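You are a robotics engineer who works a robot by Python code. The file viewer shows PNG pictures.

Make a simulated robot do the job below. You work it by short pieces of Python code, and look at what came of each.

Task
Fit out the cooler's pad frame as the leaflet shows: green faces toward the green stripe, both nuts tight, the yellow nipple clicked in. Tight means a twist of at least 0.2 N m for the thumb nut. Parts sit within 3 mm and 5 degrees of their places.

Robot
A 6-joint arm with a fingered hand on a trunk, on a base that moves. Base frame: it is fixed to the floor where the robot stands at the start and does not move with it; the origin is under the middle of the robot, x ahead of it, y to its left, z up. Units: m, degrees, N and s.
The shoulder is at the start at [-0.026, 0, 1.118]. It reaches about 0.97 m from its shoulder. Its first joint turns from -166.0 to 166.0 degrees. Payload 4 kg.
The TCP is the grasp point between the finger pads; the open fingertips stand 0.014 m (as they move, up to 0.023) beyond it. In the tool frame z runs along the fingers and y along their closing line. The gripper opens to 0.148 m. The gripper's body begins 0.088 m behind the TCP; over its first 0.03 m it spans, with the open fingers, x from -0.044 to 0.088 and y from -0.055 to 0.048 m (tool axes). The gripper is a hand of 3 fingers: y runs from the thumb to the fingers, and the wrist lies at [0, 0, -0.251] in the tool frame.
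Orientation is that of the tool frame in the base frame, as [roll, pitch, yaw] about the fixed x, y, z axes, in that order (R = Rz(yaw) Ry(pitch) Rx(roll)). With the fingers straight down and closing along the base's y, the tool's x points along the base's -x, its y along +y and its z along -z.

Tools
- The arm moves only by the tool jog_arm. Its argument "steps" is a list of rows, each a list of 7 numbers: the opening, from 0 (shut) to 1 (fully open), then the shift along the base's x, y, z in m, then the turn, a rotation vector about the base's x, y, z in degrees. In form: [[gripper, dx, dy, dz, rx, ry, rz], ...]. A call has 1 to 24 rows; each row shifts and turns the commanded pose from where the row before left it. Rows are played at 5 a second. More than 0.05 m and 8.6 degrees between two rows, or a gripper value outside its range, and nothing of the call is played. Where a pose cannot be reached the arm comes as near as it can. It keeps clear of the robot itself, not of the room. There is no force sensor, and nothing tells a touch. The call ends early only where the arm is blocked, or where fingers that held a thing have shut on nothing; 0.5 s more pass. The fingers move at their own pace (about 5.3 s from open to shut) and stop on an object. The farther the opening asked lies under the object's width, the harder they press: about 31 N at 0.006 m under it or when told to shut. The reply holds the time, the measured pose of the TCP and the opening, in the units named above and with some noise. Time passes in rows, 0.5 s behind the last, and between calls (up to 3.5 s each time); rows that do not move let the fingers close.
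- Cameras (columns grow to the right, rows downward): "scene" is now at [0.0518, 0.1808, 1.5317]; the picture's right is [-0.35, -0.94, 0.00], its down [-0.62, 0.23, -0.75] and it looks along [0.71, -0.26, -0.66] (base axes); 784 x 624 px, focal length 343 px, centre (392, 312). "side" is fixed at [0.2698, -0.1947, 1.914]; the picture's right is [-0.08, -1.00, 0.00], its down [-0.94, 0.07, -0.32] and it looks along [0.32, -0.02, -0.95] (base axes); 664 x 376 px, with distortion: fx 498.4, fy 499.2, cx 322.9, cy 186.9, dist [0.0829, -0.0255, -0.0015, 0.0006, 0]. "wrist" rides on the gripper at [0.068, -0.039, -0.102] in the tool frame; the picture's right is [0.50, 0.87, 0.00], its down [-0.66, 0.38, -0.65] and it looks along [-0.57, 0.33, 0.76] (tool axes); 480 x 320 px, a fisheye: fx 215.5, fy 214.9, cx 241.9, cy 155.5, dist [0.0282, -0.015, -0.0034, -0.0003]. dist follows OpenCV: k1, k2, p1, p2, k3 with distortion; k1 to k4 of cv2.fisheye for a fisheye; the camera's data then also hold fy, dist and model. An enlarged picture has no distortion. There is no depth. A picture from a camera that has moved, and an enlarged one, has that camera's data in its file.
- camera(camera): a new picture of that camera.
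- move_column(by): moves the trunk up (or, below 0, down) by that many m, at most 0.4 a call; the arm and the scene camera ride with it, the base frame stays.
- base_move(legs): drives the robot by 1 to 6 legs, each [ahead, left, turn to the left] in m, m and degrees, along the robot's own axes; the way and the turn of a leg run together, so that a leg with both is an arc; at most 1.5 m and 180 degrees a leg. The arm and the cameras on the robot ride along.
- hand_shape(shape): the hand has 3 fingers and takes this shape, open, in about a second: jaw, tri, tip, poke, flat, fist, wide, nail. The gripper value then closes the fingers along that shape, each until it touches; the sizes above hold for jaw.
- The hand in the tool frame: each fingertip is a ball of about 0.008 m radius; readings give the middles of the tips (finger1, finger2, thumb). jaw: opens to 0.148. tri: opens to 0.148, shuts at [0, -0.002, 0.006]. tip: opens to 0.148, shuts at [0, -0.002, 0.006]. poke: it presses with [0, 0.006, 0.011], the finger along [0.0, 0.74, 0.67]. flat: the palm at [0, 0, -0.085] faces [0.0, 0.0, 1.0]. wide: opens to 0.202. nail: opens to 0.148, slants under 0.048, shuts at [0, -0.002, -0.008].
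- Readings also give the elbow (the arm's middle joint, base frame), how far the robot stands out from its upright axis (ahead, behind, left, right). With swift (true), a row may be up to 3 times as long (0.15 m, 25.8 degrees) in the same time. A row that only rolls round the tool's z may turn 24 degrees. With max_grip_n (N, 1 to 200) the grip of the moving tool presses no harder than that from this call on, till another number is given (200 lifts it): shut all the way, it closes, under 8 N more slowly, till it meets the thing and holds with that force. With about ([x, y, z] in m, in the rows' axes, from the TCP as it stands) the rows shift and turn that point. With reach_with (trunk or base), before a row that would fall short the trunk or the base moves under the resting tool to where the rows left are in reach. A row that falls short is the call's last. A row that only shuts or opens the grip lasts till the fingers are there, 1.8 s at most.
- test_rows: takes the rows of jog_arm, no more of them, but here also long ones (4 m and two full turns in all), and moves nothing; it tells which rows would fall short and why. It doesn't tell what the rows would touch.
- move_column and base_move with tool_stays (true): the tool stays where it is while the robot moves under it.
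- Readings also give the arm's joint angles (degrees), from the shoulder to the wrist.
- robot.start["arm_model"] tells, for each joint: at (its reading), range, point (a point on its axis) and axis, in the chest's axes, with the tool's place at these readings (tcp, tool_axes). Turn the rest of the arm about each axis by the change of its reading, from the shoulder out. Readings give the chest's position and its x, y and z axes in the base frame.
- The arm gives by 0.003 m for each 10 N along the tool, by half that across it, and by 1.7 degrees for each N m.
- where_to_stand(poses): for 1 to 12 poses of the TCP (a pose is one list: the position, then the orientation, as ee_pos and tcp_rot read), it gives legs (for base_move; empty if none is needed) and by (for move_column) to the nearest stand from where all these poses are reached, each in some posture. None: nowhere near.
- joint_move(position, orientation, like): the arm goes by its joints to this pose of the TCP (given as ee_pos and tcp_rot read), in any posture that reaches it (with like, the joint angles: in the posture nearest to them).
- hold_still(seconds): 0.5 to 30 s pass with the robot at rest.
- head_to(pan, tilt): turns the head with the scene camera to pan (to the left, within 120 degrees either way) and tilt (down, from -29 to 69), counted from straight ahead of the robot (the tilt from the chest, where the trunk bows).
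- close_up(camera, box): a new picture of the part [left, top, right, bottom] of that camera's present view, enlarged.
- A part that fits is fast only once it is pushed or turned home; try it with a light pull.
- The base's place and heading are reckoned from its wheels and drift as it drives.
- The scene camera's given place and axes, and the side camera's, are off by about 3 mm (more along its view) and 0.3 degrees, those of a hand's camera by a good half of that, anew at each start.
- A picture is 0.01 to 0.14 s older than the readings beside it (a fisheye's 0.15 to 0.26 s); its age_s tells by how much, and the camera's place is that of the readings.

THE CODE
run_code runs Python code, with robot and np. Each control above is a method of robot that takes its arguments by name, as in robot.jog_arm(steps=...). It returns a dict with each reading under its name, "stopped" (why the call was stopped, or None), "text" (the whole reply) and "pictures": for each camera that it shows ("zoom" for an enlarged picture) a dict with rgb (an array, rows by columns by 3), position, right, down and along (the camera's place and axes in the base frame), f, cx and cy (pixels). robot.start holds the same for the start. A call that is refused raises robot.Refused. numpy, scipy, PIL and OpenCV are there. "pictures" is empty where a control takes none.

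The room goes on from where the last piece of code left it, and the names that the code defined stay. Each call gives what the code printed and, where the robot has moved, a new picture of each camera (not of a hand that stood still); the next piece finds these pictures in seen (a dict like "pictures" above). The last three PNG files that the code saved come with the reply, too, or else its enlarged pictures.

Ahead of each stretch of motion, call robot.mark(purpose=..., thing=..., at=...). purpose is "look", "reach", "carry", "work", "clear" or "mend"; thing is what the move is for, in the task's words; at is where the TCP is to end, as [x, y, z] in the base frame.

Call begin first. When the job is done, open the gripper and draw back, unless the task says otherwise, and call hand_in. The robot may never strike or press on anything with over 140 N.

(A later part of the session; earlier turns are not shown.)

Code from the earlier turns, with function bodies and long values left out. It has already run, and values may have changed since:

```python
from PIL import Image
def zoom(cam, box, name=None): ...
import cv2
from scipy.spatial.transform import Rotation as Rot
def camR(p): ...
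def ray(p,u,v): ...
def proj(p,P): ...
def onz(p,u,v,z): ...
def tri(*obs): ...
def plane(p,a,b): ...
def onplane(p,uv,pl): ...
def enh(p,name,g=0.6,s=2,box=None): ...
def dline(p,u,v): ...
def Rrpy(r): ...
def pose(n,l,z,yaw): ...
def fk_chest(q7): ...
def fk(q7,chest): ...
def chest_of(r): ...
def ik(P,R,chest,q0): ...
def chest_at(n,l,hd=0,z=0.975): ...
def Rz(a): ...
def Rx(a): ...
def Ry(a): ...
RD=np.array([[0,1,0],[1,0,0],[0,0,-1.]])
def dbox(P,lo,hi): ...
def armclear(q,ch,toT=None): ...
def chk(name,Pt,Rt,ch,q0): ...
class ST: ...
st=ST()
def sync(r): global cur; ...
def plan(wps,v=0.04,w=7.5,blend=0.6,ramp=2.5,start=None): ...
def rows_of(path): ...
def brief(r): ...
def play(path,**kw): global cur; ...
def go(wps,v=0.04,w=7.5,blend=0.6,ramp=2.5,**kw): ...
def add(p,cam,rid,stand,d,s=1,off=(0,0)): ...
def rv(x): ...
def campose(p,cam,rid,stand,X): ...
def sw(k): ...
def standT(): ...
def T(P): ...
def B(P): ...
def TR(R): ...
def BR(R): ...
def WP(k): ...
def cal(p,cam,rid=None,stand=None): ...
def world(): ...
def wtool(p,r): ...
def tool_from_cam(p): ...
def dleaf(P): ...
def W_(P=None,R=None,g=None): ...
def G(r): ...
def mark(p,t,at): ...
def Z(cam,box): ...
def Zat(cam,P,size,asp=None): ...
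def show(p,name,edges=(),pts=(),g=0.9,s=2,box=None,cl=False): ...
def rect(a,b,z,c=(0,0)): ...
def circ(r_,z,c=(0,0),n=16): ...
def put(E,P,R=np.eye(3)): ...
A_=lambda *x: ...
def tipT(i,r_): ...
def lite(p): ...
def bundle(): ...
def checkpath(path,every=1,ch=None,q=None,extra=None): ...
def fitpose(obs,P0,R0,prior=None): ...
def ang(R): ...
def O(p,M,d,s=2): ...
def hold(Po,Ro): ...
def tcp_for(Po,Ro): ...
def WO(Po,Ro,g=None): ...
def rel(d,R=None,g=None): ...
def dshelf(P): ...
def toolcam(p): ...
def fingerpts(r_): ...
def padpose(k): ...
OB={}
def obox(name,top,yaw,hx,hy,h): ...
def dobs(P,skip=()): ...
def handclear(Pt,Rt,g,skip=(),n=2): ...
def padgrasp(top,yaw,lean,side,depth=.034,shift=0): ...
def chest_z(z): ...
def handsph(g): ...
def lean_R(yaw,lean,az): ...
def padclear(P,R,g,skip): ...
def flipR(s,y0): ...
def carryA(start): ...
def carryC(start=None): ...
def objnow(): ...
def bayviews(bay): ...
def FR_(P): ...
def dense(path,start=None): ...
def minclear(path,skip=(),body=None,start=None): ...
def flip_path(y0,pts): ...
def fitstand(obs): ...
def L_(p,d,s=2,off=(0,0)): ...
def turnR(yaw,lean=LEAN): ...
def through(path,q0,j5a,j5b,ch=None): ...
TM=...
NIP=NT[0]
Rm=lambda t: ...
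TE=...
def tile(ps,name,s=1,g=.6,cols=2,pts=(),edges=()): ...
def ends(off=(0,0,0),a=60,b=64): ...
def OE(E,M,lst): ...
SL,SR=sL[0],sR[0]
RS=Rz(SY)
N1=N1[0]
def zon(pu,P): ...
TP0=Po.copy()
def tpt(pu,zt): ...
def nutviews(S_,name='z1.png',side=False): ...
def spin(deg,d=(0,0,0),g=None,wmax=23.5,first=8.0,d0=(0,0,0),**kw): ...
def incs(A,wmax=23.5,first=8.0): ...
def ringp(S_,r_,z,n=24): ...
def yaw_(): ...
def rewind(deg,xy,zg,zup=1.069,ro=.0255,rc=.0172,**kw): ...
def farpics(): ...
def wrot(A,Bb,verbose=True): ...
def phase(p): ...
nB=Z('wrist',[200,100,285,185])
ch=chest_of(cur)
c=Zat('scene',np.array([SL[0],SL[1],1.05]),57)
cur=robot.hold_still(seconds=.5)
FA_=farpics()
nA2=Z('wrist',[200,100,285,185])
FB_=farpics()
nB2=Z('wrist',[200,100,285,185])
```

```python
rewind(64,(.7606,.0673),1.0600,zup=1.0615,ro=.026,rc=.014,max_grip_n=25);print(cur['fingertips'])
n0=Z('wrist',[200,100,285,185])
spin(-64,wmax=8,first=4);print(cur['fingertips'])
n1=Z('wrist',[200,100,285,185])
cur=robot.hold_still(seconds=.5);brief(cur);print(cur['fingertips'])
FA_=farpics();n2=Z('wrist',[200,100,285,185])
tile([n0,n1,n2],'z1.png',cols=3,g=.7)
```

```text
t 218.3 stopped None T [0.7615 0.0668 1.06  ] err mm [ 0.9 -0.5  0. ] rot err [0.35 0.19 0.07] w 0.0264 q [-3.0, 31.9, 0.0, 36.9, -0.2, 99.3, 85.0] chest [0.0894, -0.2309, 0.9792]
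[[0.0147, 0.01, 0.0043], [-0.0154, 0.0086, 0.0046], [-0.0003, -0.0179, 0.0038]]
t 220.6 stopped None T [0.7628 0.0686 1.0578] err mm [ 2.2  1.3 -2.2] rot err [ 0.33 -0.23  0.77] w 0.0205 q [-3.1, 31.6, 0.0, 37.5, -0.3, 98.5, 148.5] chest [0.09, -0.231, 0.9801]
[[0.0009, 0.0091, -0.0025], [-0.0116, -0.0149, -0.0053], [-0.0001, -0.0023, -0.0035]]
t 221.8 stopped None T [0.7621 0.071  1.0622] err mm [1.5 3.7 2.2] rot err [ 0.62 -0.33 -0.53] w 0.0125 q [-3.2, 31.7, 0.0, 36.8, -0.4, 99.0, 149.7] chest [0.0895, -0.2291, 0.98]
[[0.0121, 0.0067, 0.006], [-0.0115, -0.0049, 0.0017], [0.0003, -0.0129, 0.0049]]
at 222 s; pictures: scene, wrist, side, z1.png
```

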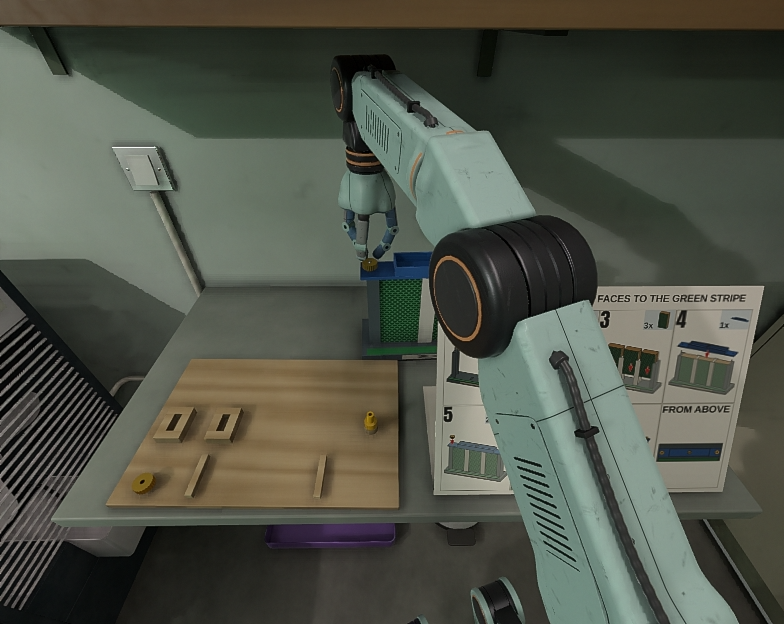

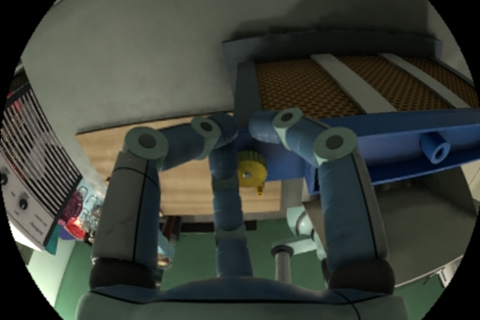

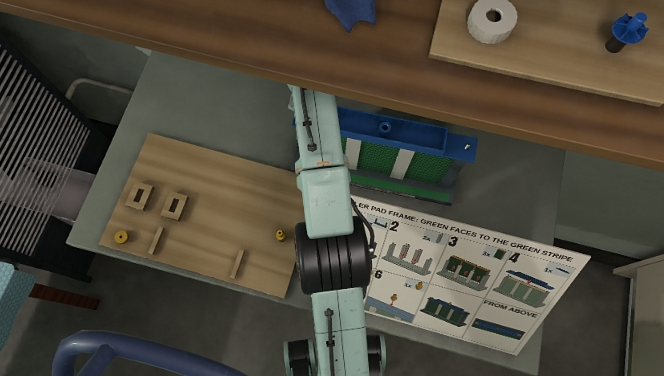

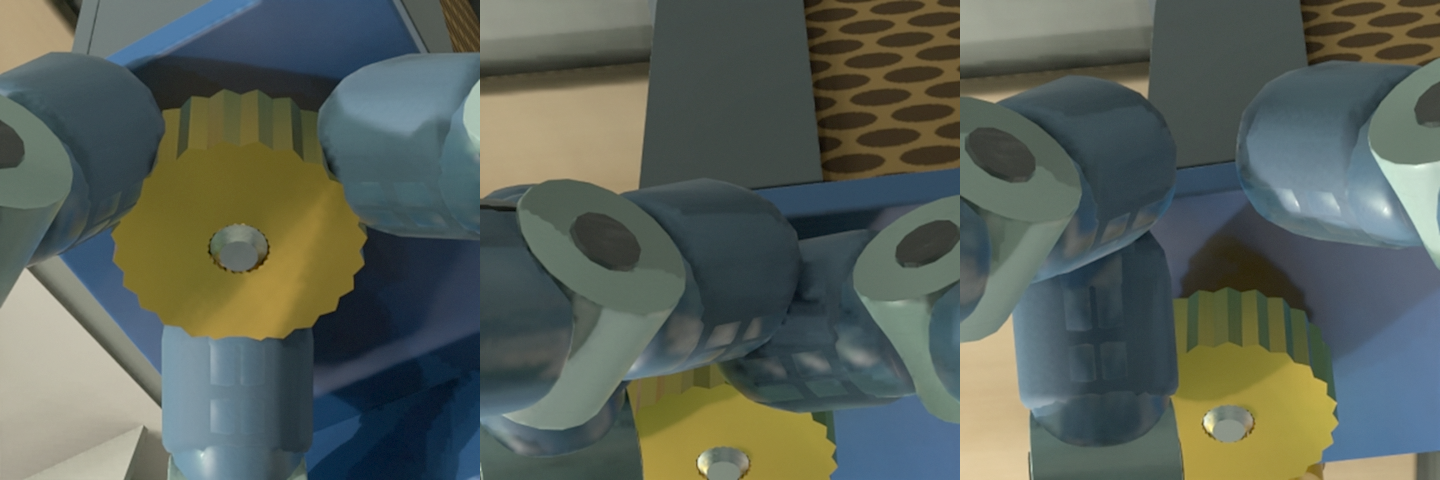

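```python
a=Z('scene',[330,225,510,368]);show(a,'z1.png',put(TE,TP0,RS),g=.6,s=2)
b=Z('side',[280,90,500,215]);show(b,'z2.png',put(TE,TP0,RS),g=.6,s=2.3)
w=Z('wrist',[200,20,480,300]);show(w,'z3.png',g=.6,s=2)
print(cur['text'])
```

```text
time: 221.8
ee_pos: [0.7415, -0.1972, 1.0622]
tcp_rot: [-179.3, 0.1, -56.7]
grip_width: 0.0125
shape: jaw
fingertips: [[0.0121, 0.0067, 0.006], [-0.0115, -0.0049, 0.0017], [0.0003, -0.0129, 0.0049]]
joint angles: [-3.2, 31.7, 0.0, 36.8, -0.4, 99.0, 149.7]
elbow: [0.4049, -0.2168, 1.2165]
trunk travel left (down, up): [-0.123, 0.194]
robot x, y, heading: [0.156, -0.2265, -0.1]
stands out: [0.685, 0.317, 0.359, 0.26]
chest position: [0.0895, -0.2291, 0.98]
chest axes: [[0.9784, -0.0003, -0.207], [0.0001, 1.0, -0.0007], [0.207, 0.0006, 0.9784]]
head pan, tilt: [-20.3, 41.0]
at 222 s; pictures: z1.png, z2.png, z3.png
```

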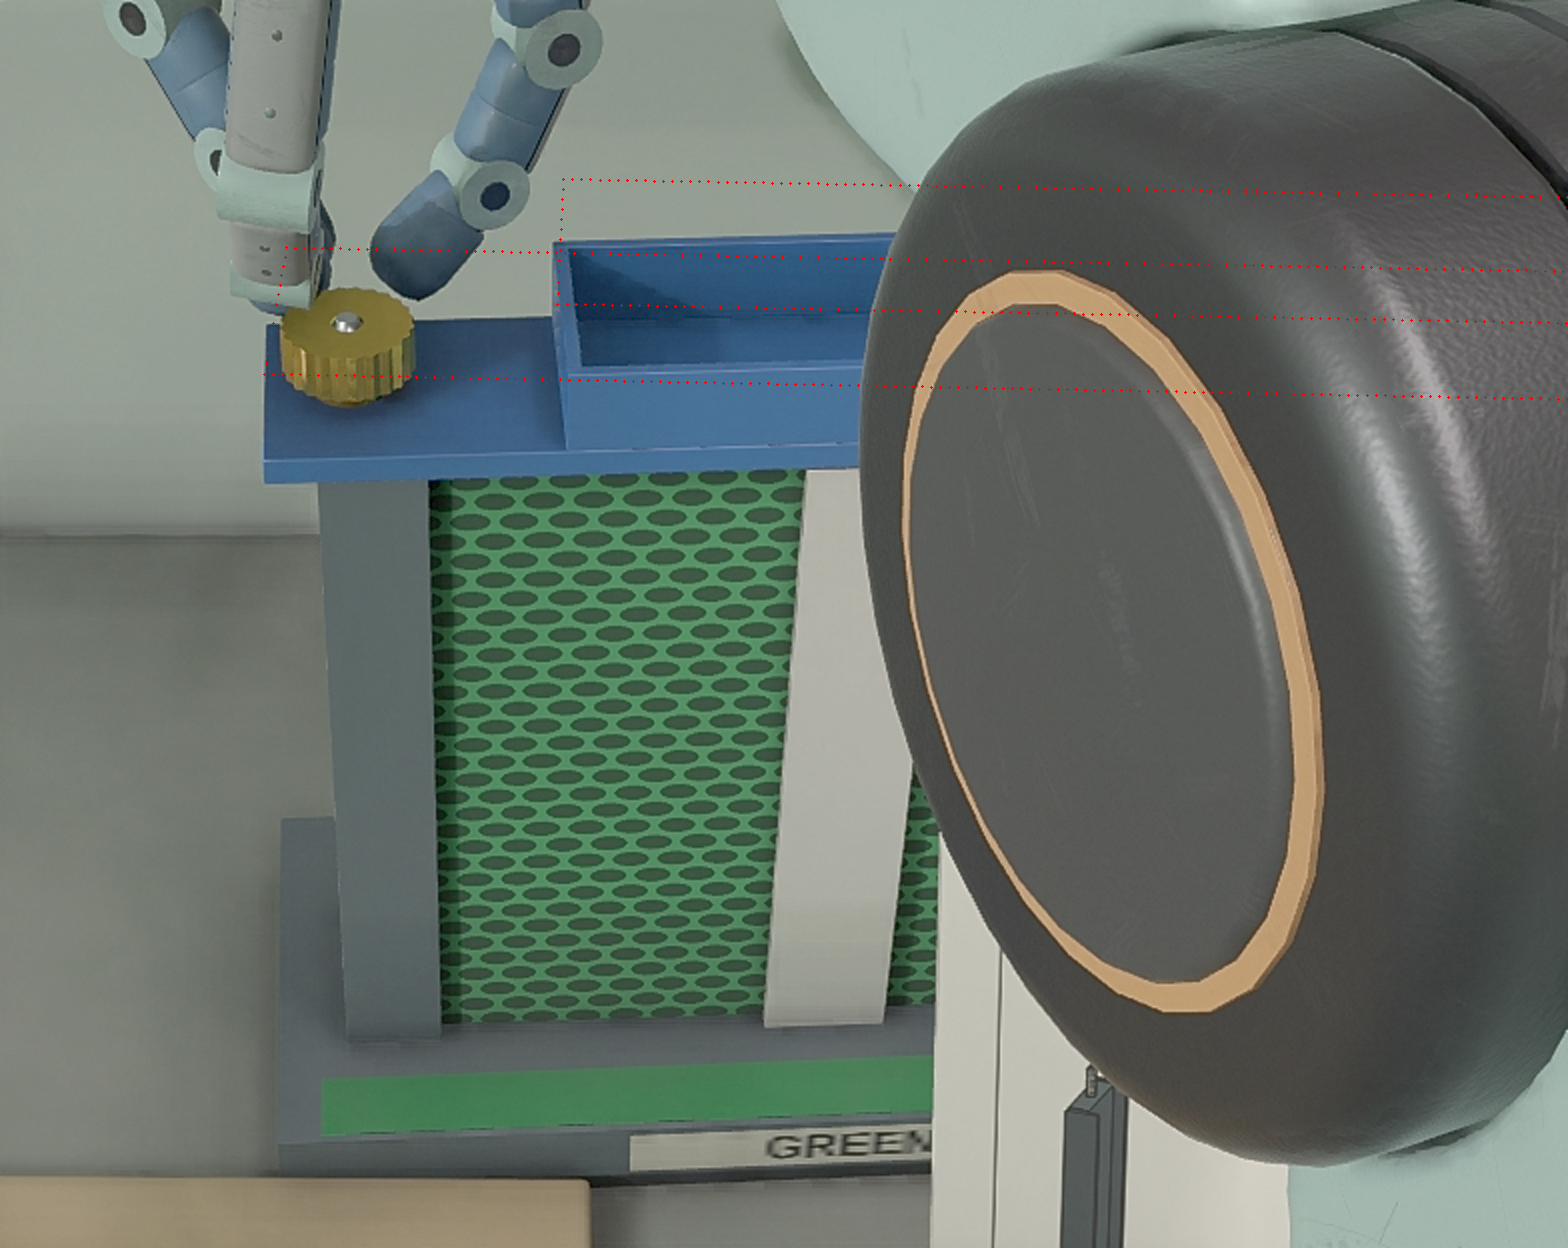

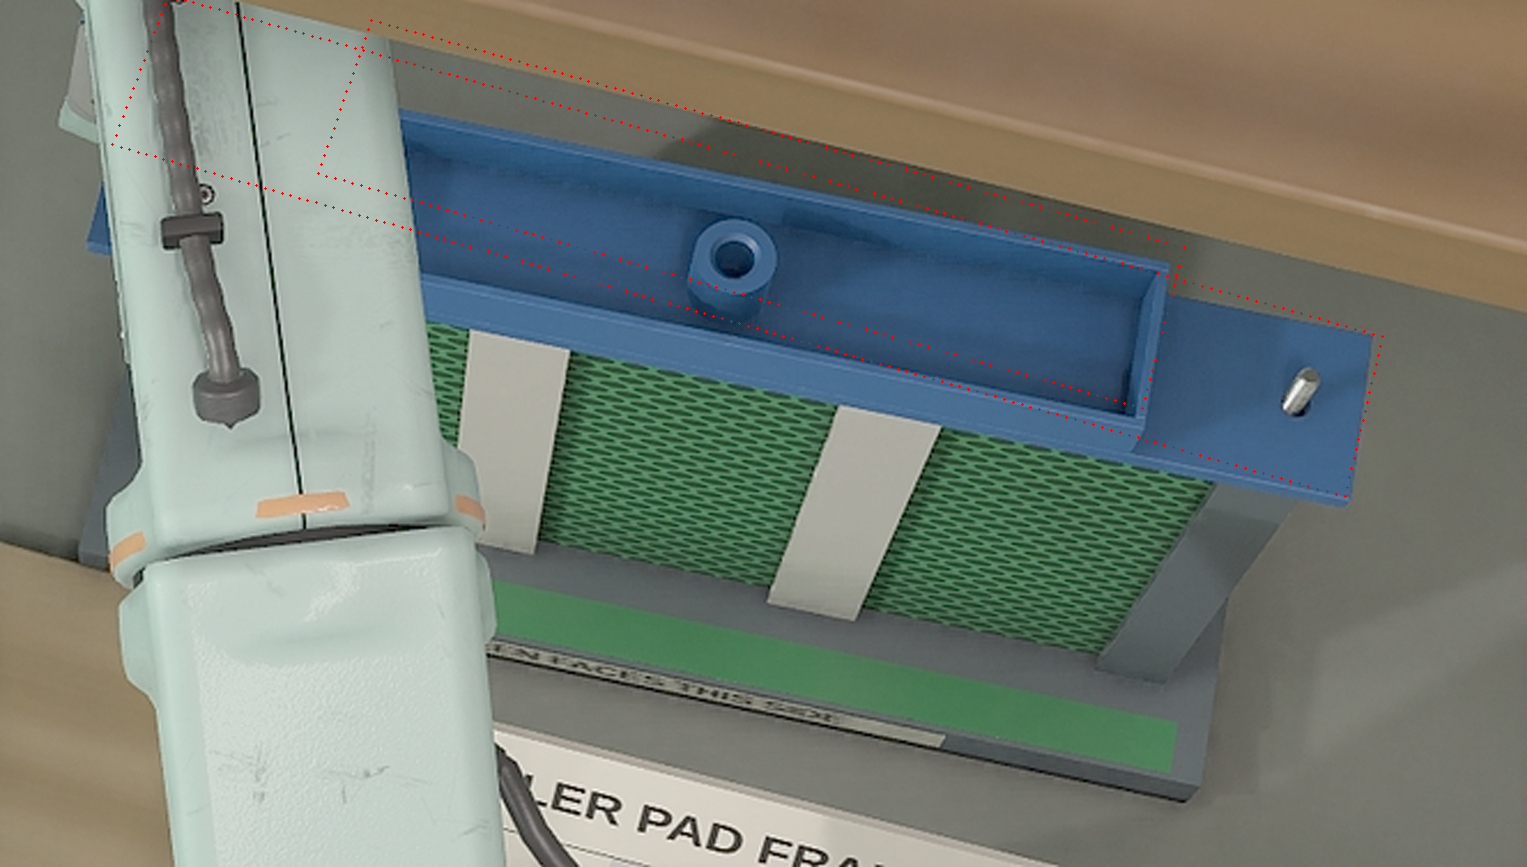

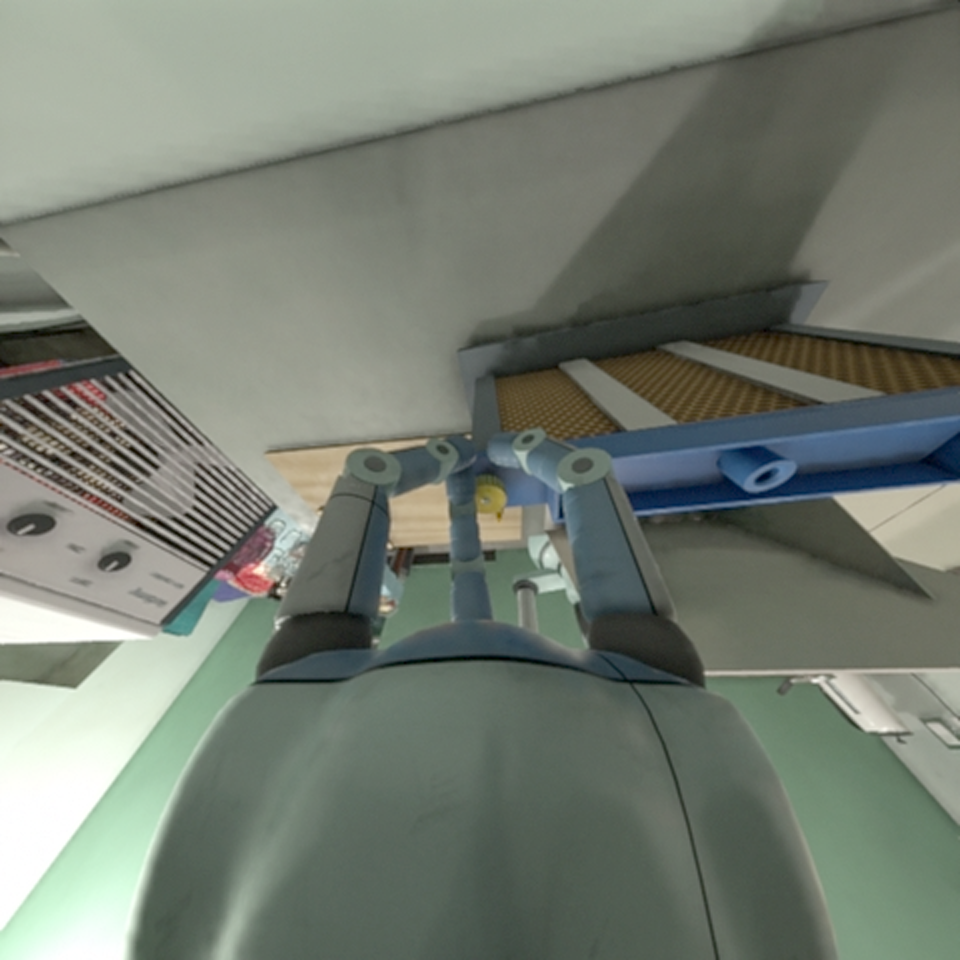

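```python
obs=O(a,TM,dict(pFL=(266,324),pNL=(264,461),wFL=(553,242),wNL=(563,376)),2)+O(b,TM,dict(pFR=(1373,336),pNR=(1352,497),wFR=(1169,262),wNR=(1145,425),boss=(735,256),pNL=(87,240)),2.3)
TP1,TR1=fitpose(obs,TP0+[-.015,0,0],Rz(3));print(TP1,TP1-TP0,Rot.from_matrix(TR1).as_rotvec(degrees=True))
EN=tile([Zat('scene',N1,60),Zat('scene',NIP+[0,0,-.015],60),Zat('side',N1,64),Zat('side',NIP+[0,0,-.015],64)],'z1.png',g=.7,pts=[N1,NIP])
SL1=onz(a,347/2,319/2,SL[2]);SR1=onz(b,1309/2.3,376/2.3,SR[2]);print(SL1,SR1,np.linalg.norm(SL1-SR1))
E=tile([Zat('scene',SL1,57),Zat('side',SR1,60)],'z2.png',g=.7)
```

```text
res mm [0.4 0.3 0.3 0.7 0.5 0.4 0.3 0.5 0.3 0.1]
[ 0.7408 -0.0881  1.0406] [-0.0152  0.0004  0.0001] [-0.3288  0.1878  3.1382]
[0.7321 0.0688 1.0615] [ 0.7506 -0.2433  1.0611] 0.3126161149000805
at 222 s; pictures: z1.png, z2.png
```

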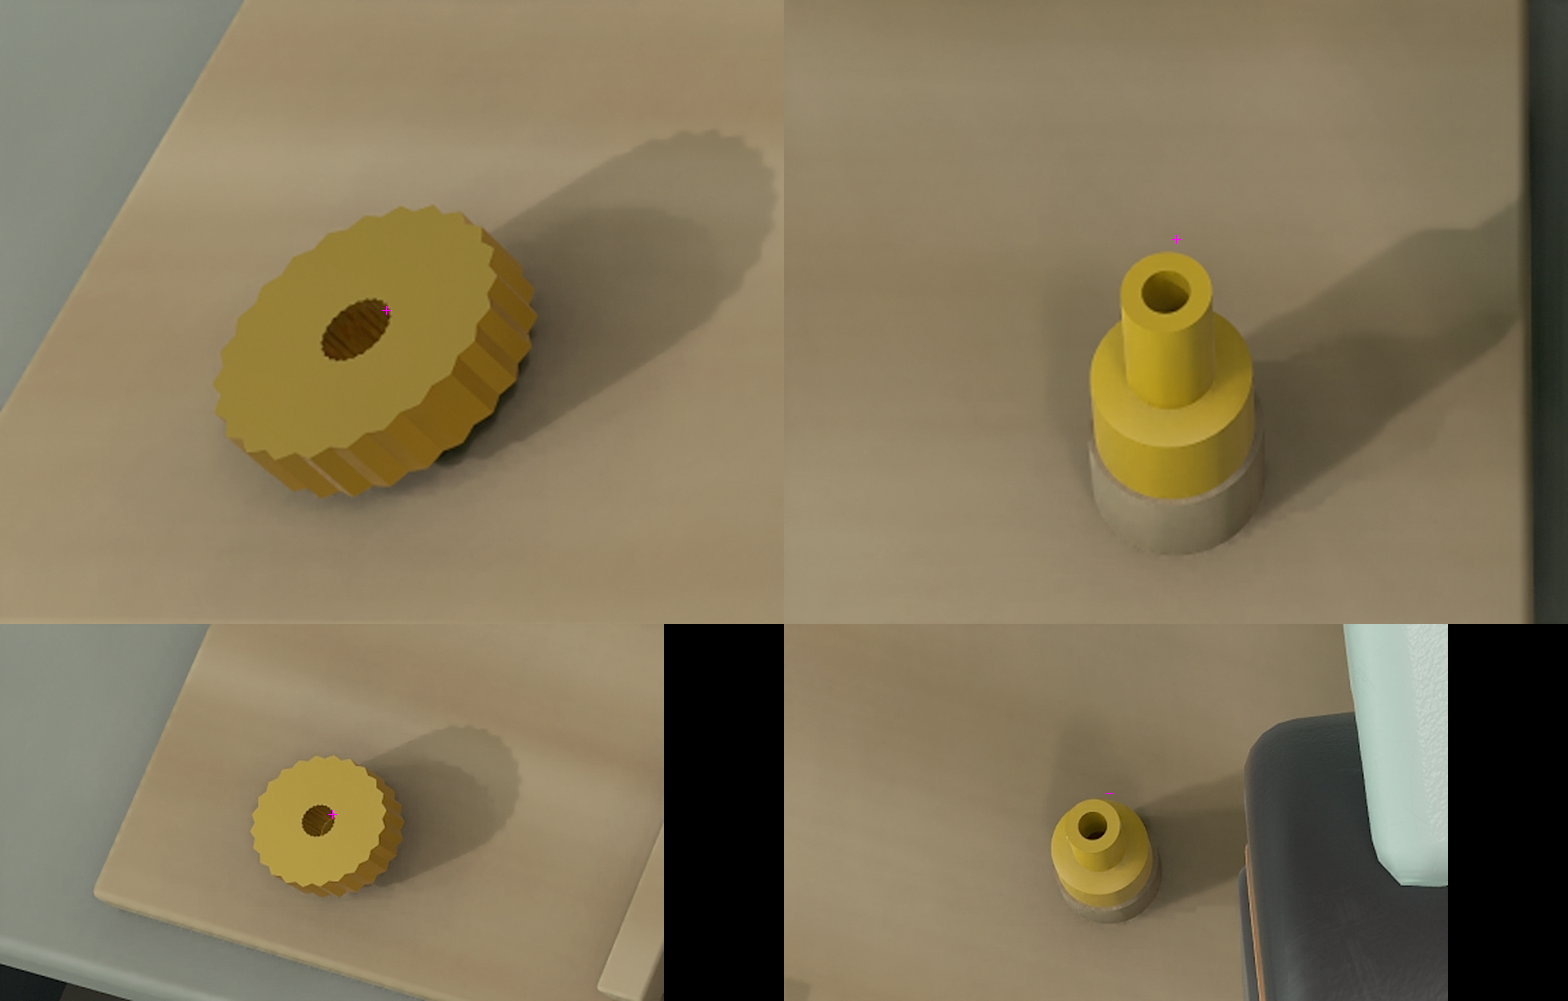

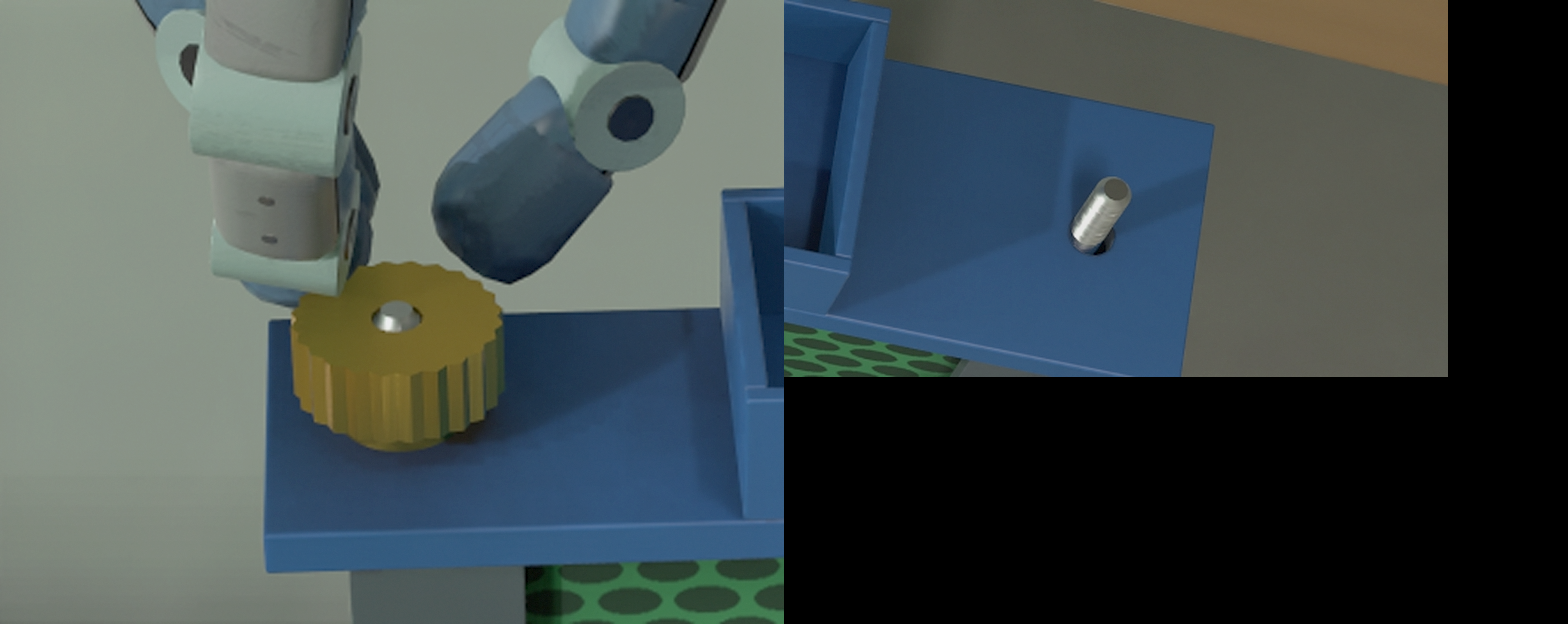

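```python
N1=tri(EN(356,329.5),EN(318,821));NIP=tri(EN(1166,292),EN(1092.5,825.5));print(N1,NIP);N1=N1[0];NIP=NIP[0]
SL1=onz(*E(397,310),SL[2]);SR1=onz(*E(1116,189),SR[2]);print(SL1,SR1)
SY1=3.3
obox('trW',TP1+[0,0,.023],SY1,.0246,.1145,.023);obox('trP',TP1+[0,0,.005],SY1,.0246,.1743,.005);obox('boss',TP1+[0,0,.025],SY1,.011,.011,.02)
for k in('A','B','C','divL','divR','postL','postR'): OB.pop(k,None)
obox('frame',TP1,SY1,.0235,.165,.17);obox('studL',SL1,0,.003,.003,.016);obox('studR',SR1,0,.003,.003,.016)
P0=T(st.P);y0=yaw_();XL=np.array([.7318,.0687])
mark('mend','thumb nut',[XL[0],XL[1],1.0595])
wps=[W_([P0[0],P0[1],1.078],Rz(y0+8)@RD,G(.02)),W_([XL[0],XL[1],1.078],Rz(-68)@RD,G(.0258)),W_([XL[0],XL[1],1.069],Rz(-64)@RD,G(.0258))]
path=plan(wps,v=.007,w=8.4,blend=.4,ramp=1.5);checkpath(path,every=3)
play(path)
def nutviews(S_,name='z1.png',side=False):
    P=np.array([S_[0],S_[1],1.062])
    return tile([Zat('side',P,60) if side else Zat('scene',P,57),Z('wrist',[200,100,285,185])],name,cols=2,g=.7)
E=nutviews(SL1);print(cur['fingertips'],T(fk(np.array(cur['joint angles'],float),chest_of(cur))[0]))
```

```text
(array([0.434 , 0.383 , 0.8839]), [0.0, 0.0]) (array([0.5262, 0.0639, 0.9108]), [0.2, 0.2])
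[0.7324 0.0687 1.0615] [ 0.7508 -0.2439  1.0611]
0 [0.761 0.067 1.062] [ -3.  32.  37.  -1. 100. 148.] ok [0.025, 0.026, 0.111] hand 0.103 
3 [0.758 0.067 1.078] [ -3.  33.  32.  -1. 103. 137.] ok [0.009, 0.014, 0.111] hand 0.087 
6 [0.745 0.068 1.078] [ -4.  28.  40.  -1.  99. 114.] ok [0.009, 0.01, 0.129] hand 0.087 
9 [0.732 0.069 1.076] [-4. 25. 46. -1. 97. 93.] ok [0.011, 0.008, 0.14] hand 0.089 
11 [0.732 0.069 1.069] [-5. 25. 48. -1. 95. 88.] ok [0.019, 0.014, 0.138] hand 0.096 
t 224.6 stopped None T [0.7313 0.0686 1.0686] err mm [-0.5 -0.1 -0.4] rot err [ 0.23  0.22 -0.03] w 0.0351 q [-4.5, 25.1, 0.0, 47.8, -0.6, 95.4, 88.5] chest [0.089, -0.23, 0.9796]
[[0.0217, 0.012, 0.0057], [-0.022, 0.012, 0.0058], [0.0002, -0.0256, 0.006]] [0.732  0.0689 1.0683]
at 225 s; pictures: scene, wrist, side, z1.png
```

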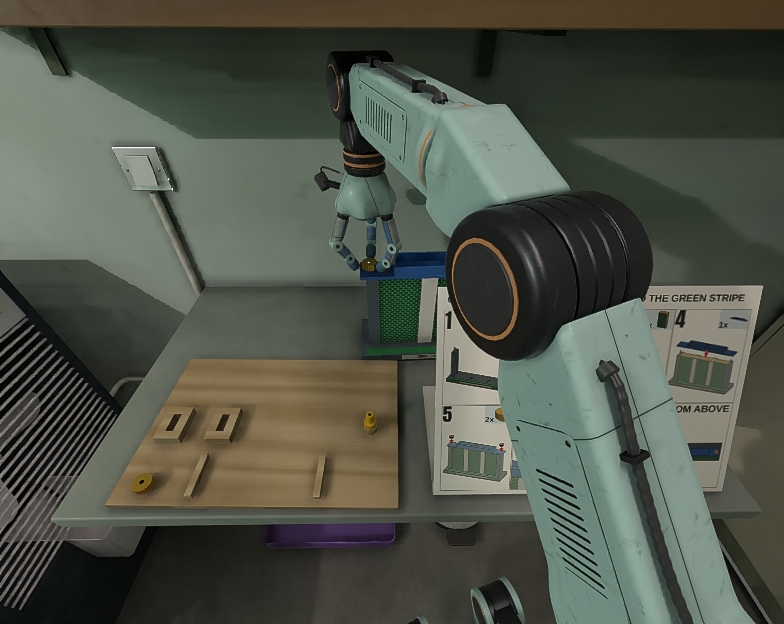

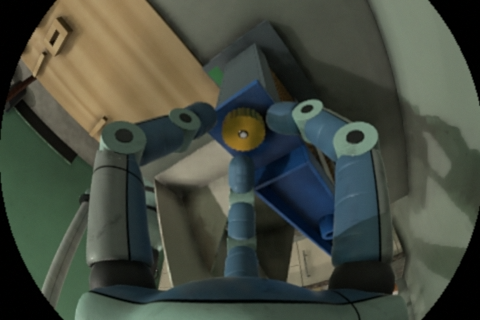

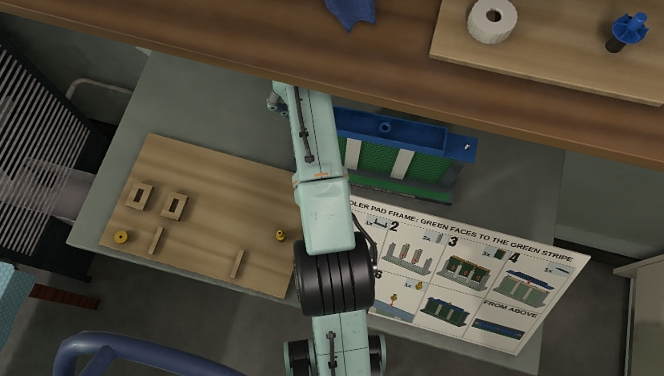

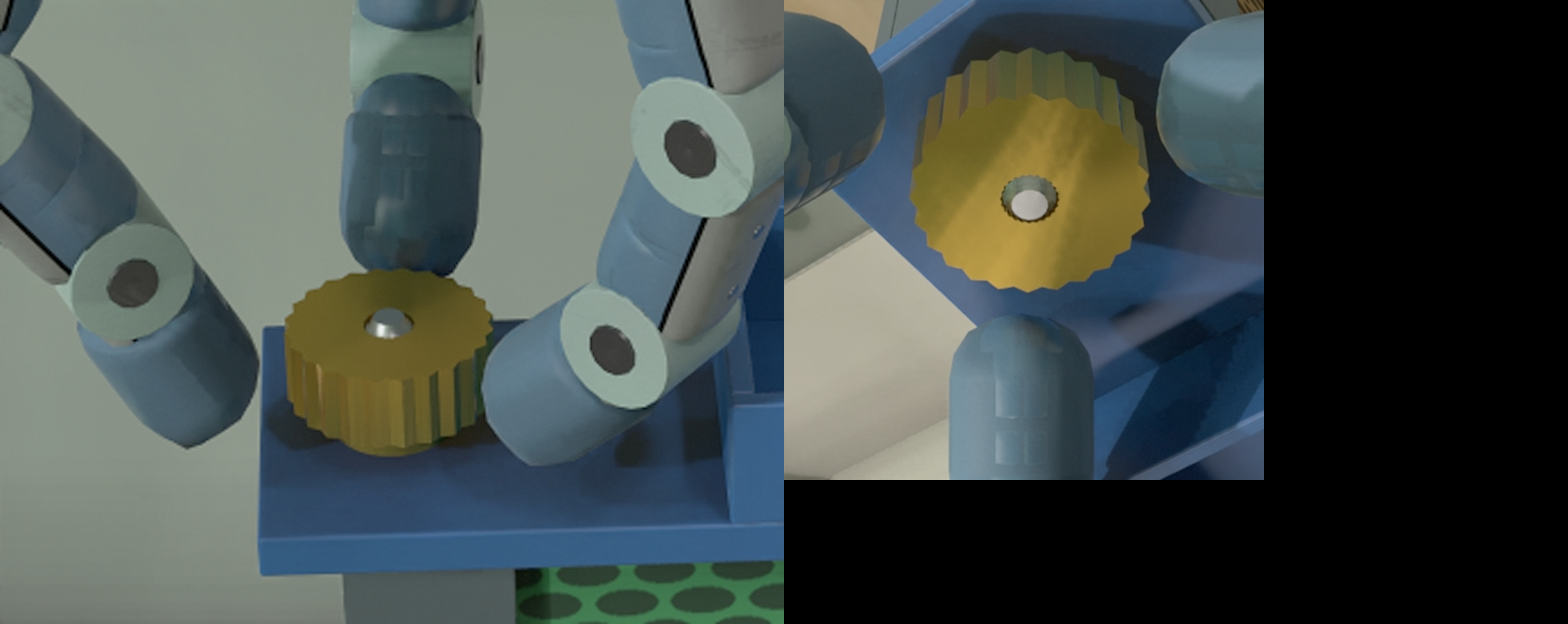

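```python
ref=tpt((nB,237.5,250),0.);now=tpt(E(1030,199),.0082);dxy=TR(st.R)@np.r_[(now-ref)[:2],0];print(ref,now,dxy);assert np.linalg.norm(dxy)<.002
P0=T(st.P);path=plan([W_([P0[0]+dxy[0],P0[1]+dxy[1],1.0597],Rz(-66)@RD)],v=.004,ramp=1)
play(path+[(path[-1][0],path[-1][1],G(.0172))],max_grip_n=22);print(cur['fingertips'])
s0=Zat('scene',SL1,57);n0=Z('wrist',[200,100,285,185])
spin(-16,wmax=4,first=2);print(cur['fingertips'])
s1=Zat('scene',SL1,57);n1=Z('wrist',[200,100,285,185]);FA_=farpics()
tile([s0,s1,n0,n1],'z1.png',g=.7)
```

```text
[-0.0006  0.0009  0.    ] [0.0006 0.0013 0.0082] [0.0013 0.0001 0.    ]
t 226.9 stopped None T [0.7333 0.0674 1.0622] err mm [ 0.2 -1.4  2.5] rot err [0.42 0.3  0.27] w 0.0244 q [-4.3, 24.7, 0.0, 49.7, -0.3, 93.7, 90.2] chest [0.0888, -0.23, 0.9795]
[[0.0155, 0.0095, 0.0038], [-0.0153, 0.0083, 0.0046], [-0.0004, -0.0187, 0.0049]]
t 228.5 stopped None T [0.7335 0.0671 1.0618] err mm [ 0.5 -1.7  2.1] rot err [0.47 0.27 0.17] w 0.0246 q [-4.4, 24.7, 0.0, 50.0, -0.5, 93.5, 106.1] chest [0.0887, -0.2304, 0.9796]
[[0.0169, 0.0059, 0.004], [-0.0128, 0.0115, 0.0044], [-0.0006, -0.0175, 0.0051]]
at 228 s; pictures: scene, wrist, side, z1.png
```

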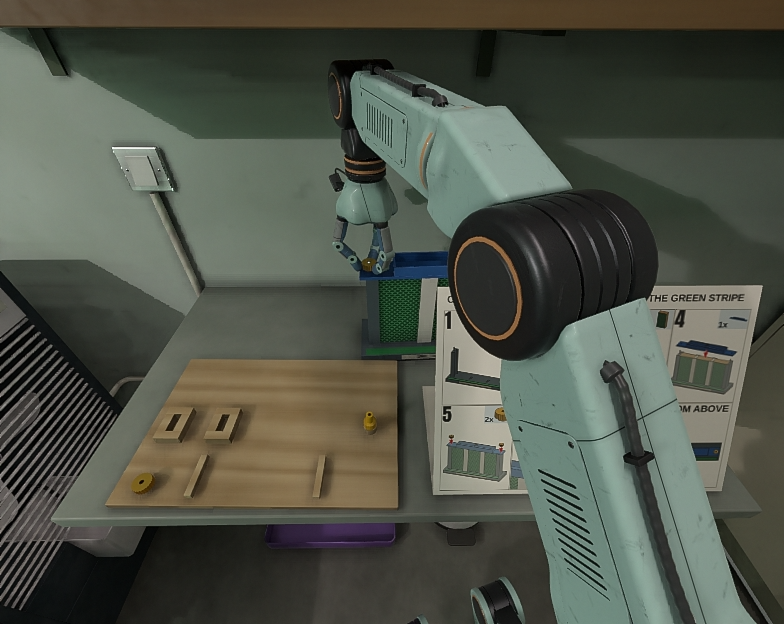

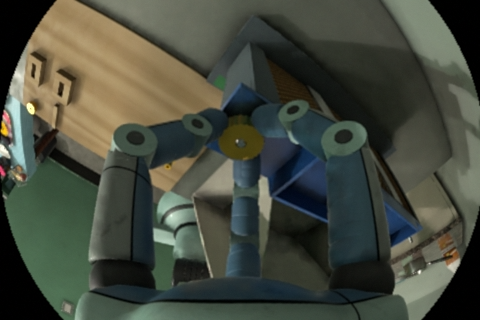

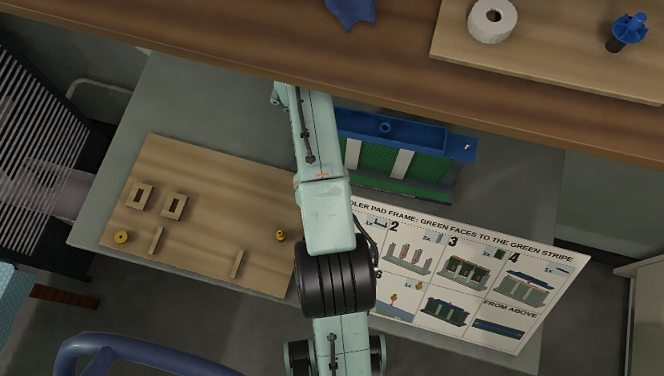

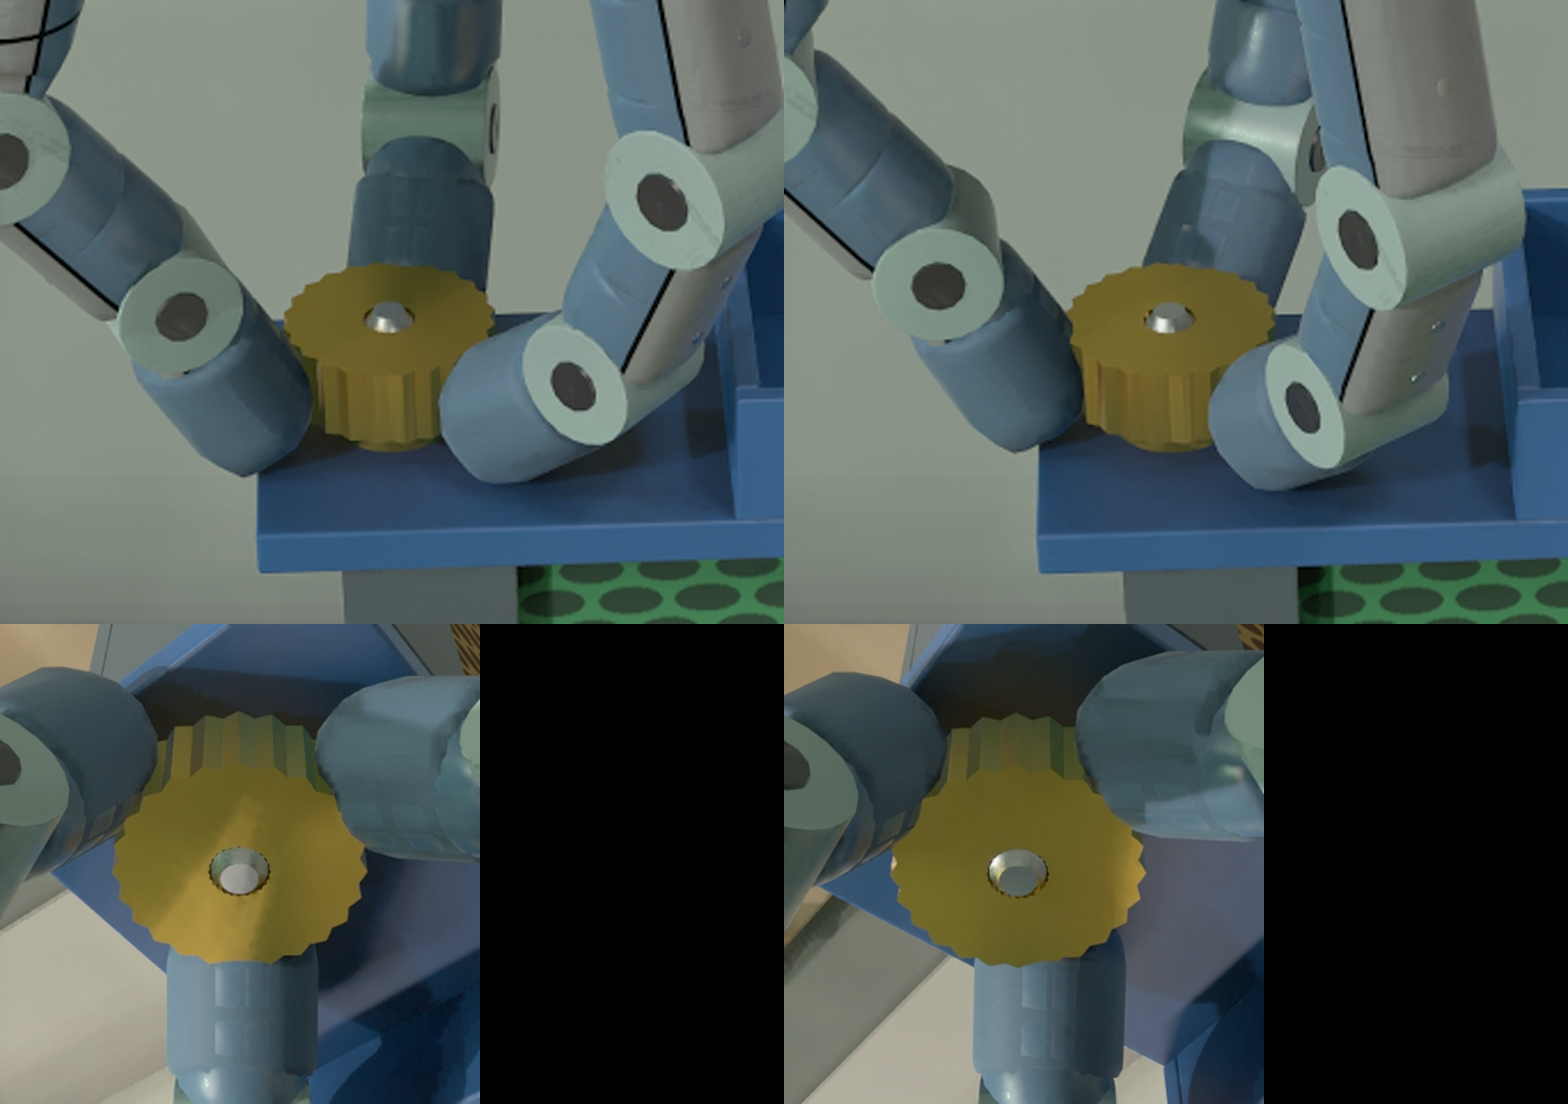

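```python
print(T(fk(np.array(cur['joint angles'],float),chest_of(cur))[0]))
spin(-8,wmax=3,first=2);print(cur['fingertips'])
s2=Zat('scene',SL1,57);n2=Z('wrist',[200,100,285,185]);FB_=farpics()
tile([s1,s2,n1,n2],'z1.png',g=.7)
```

```text
[0.7325 0.0682 1.0595]
t 229.7 stopped None T [0.7323 0.0696 1.0608] err mm [-0.8  0.8  1.1] rot err [0.2  0.3  0.57] w 0.0245 q [-4.5, 24.9, 0.0, 49.4, -0.6, 93.9, 113.9] chest [0.089, -0.2298, 0.9796]
[[0.0169, 0.0059, 0.004], [-0.0181, 0.0049, 0.0041], [0.0003, -0.0153, 0.0061]]
at 230 s; pictures: scene, wrist, side, z1.png
```

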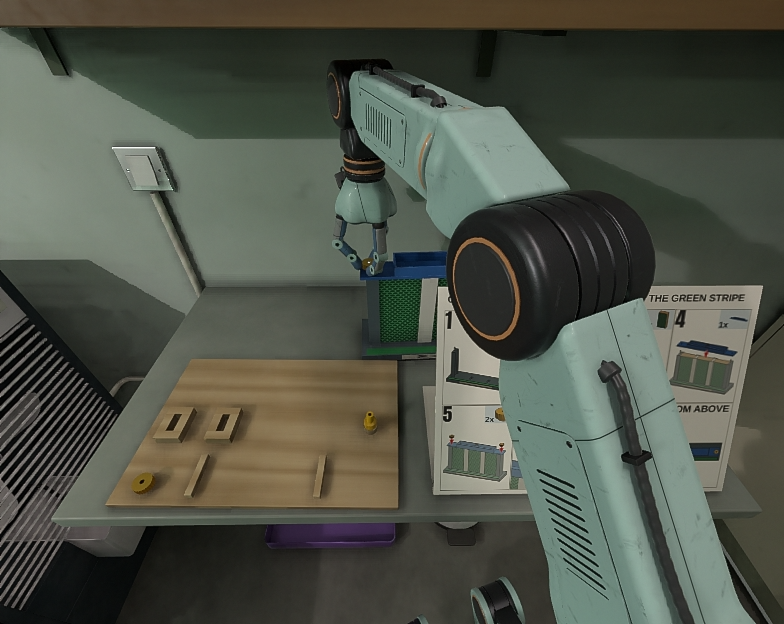

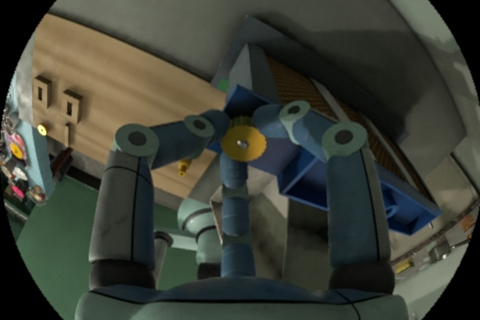

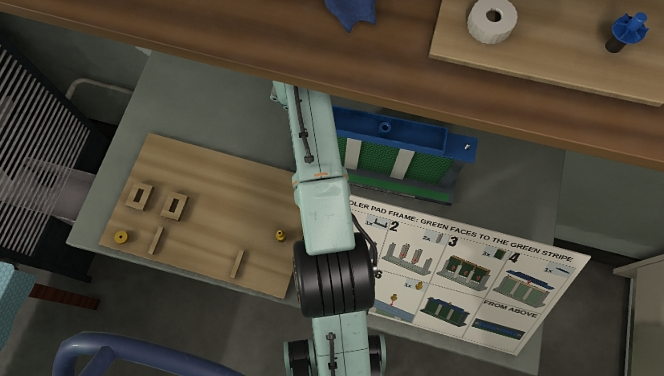

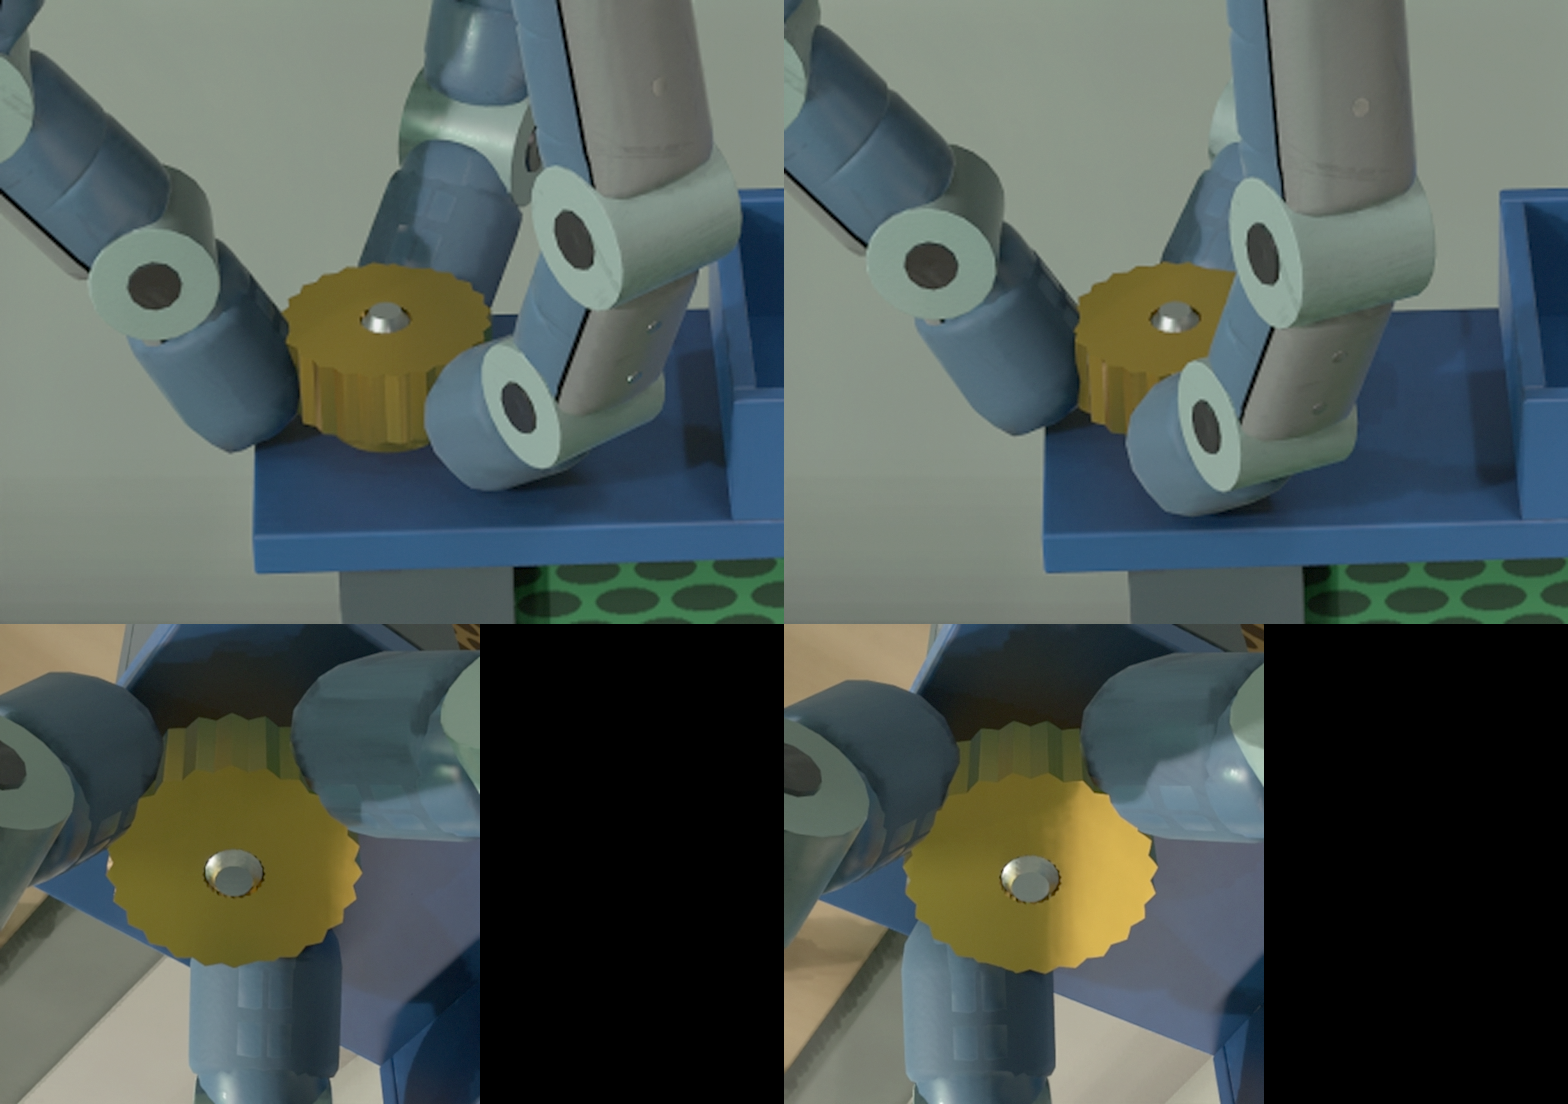

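```python
def polar(p,C,rs,tool=False):
    A=np.radians(np.arange(0,360,.5));sg=-1 if tool else 1
    P=np.array([[C[0]+r_*np.cos(a),C[1]+sg*r_*np.sin(a),C[2]] for r_ in rs for a in A]);uv=proj(p,P).reshape(len(rs),len(A),2).astype(np.float32)-.5
    return cv2.remap(p['rgb'],uv[...,0],uv[...,1],cv2.INTER_CUBIC)
rs=np.linspace(.0105,.0155,60);rows=[]
for p,uv in[(s0,(389,320.5)),(s1,(385,321)),(s2,(391.5,320.5))]:
    C=onz(p,uv[0]+.5,uv[1]+.5,1.0603);im=polar(p,C,rs);rows.append(im)
    sig=(im[...,0].astype(float)-im[...,2]).mean(0);A=np.arange(0,360,.5);k=(A>25)&(A<70);z=((sig[k]-sig[k].mean())*np.exp(1j*24*np.radians(A[k]))).sum();print('scene phase (ccw)',round(np.degrees(np.angle(z))/24%15,1))
for p,uv,yw in[(n0,(239.5,247),-66),(n1,(234,249),-82),(n2,(246,255),-90)]:
    C=tpt((p,uv[0]+.5,uv[1]+.5),-.0005);im=polar(toolcam(p),C,rs,True);rows.append(im)
    sig=(im[...,0].astype(float)-im[...,2]).mean(0);A=np.arange(0,360,.5);k=((A>115)&(A<160))|((A>262)&(A<307));z=((sig[k]-sig[k].mean())*np.exp(1j*24*np.radians(A[k]))).sum();ph=np.degrees(np.angle(z))/24;print('wrist phase',round(ph%15,1),'world',round((ph+yw)%15,1))
Image.fromarray(np.vstack(rows)).resize((1440,720)).save('z1.png')
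```

```text
scene phase (ccw) 7.9
scene phase (ccw) 7.9
scene phase (ccw) 7.5
wrist phase 0.2 world 9.2
wrist phase 0.8 world 8.8
wrist phase 7.3 world 7.3
at 230 s; pictures: z1.png
```

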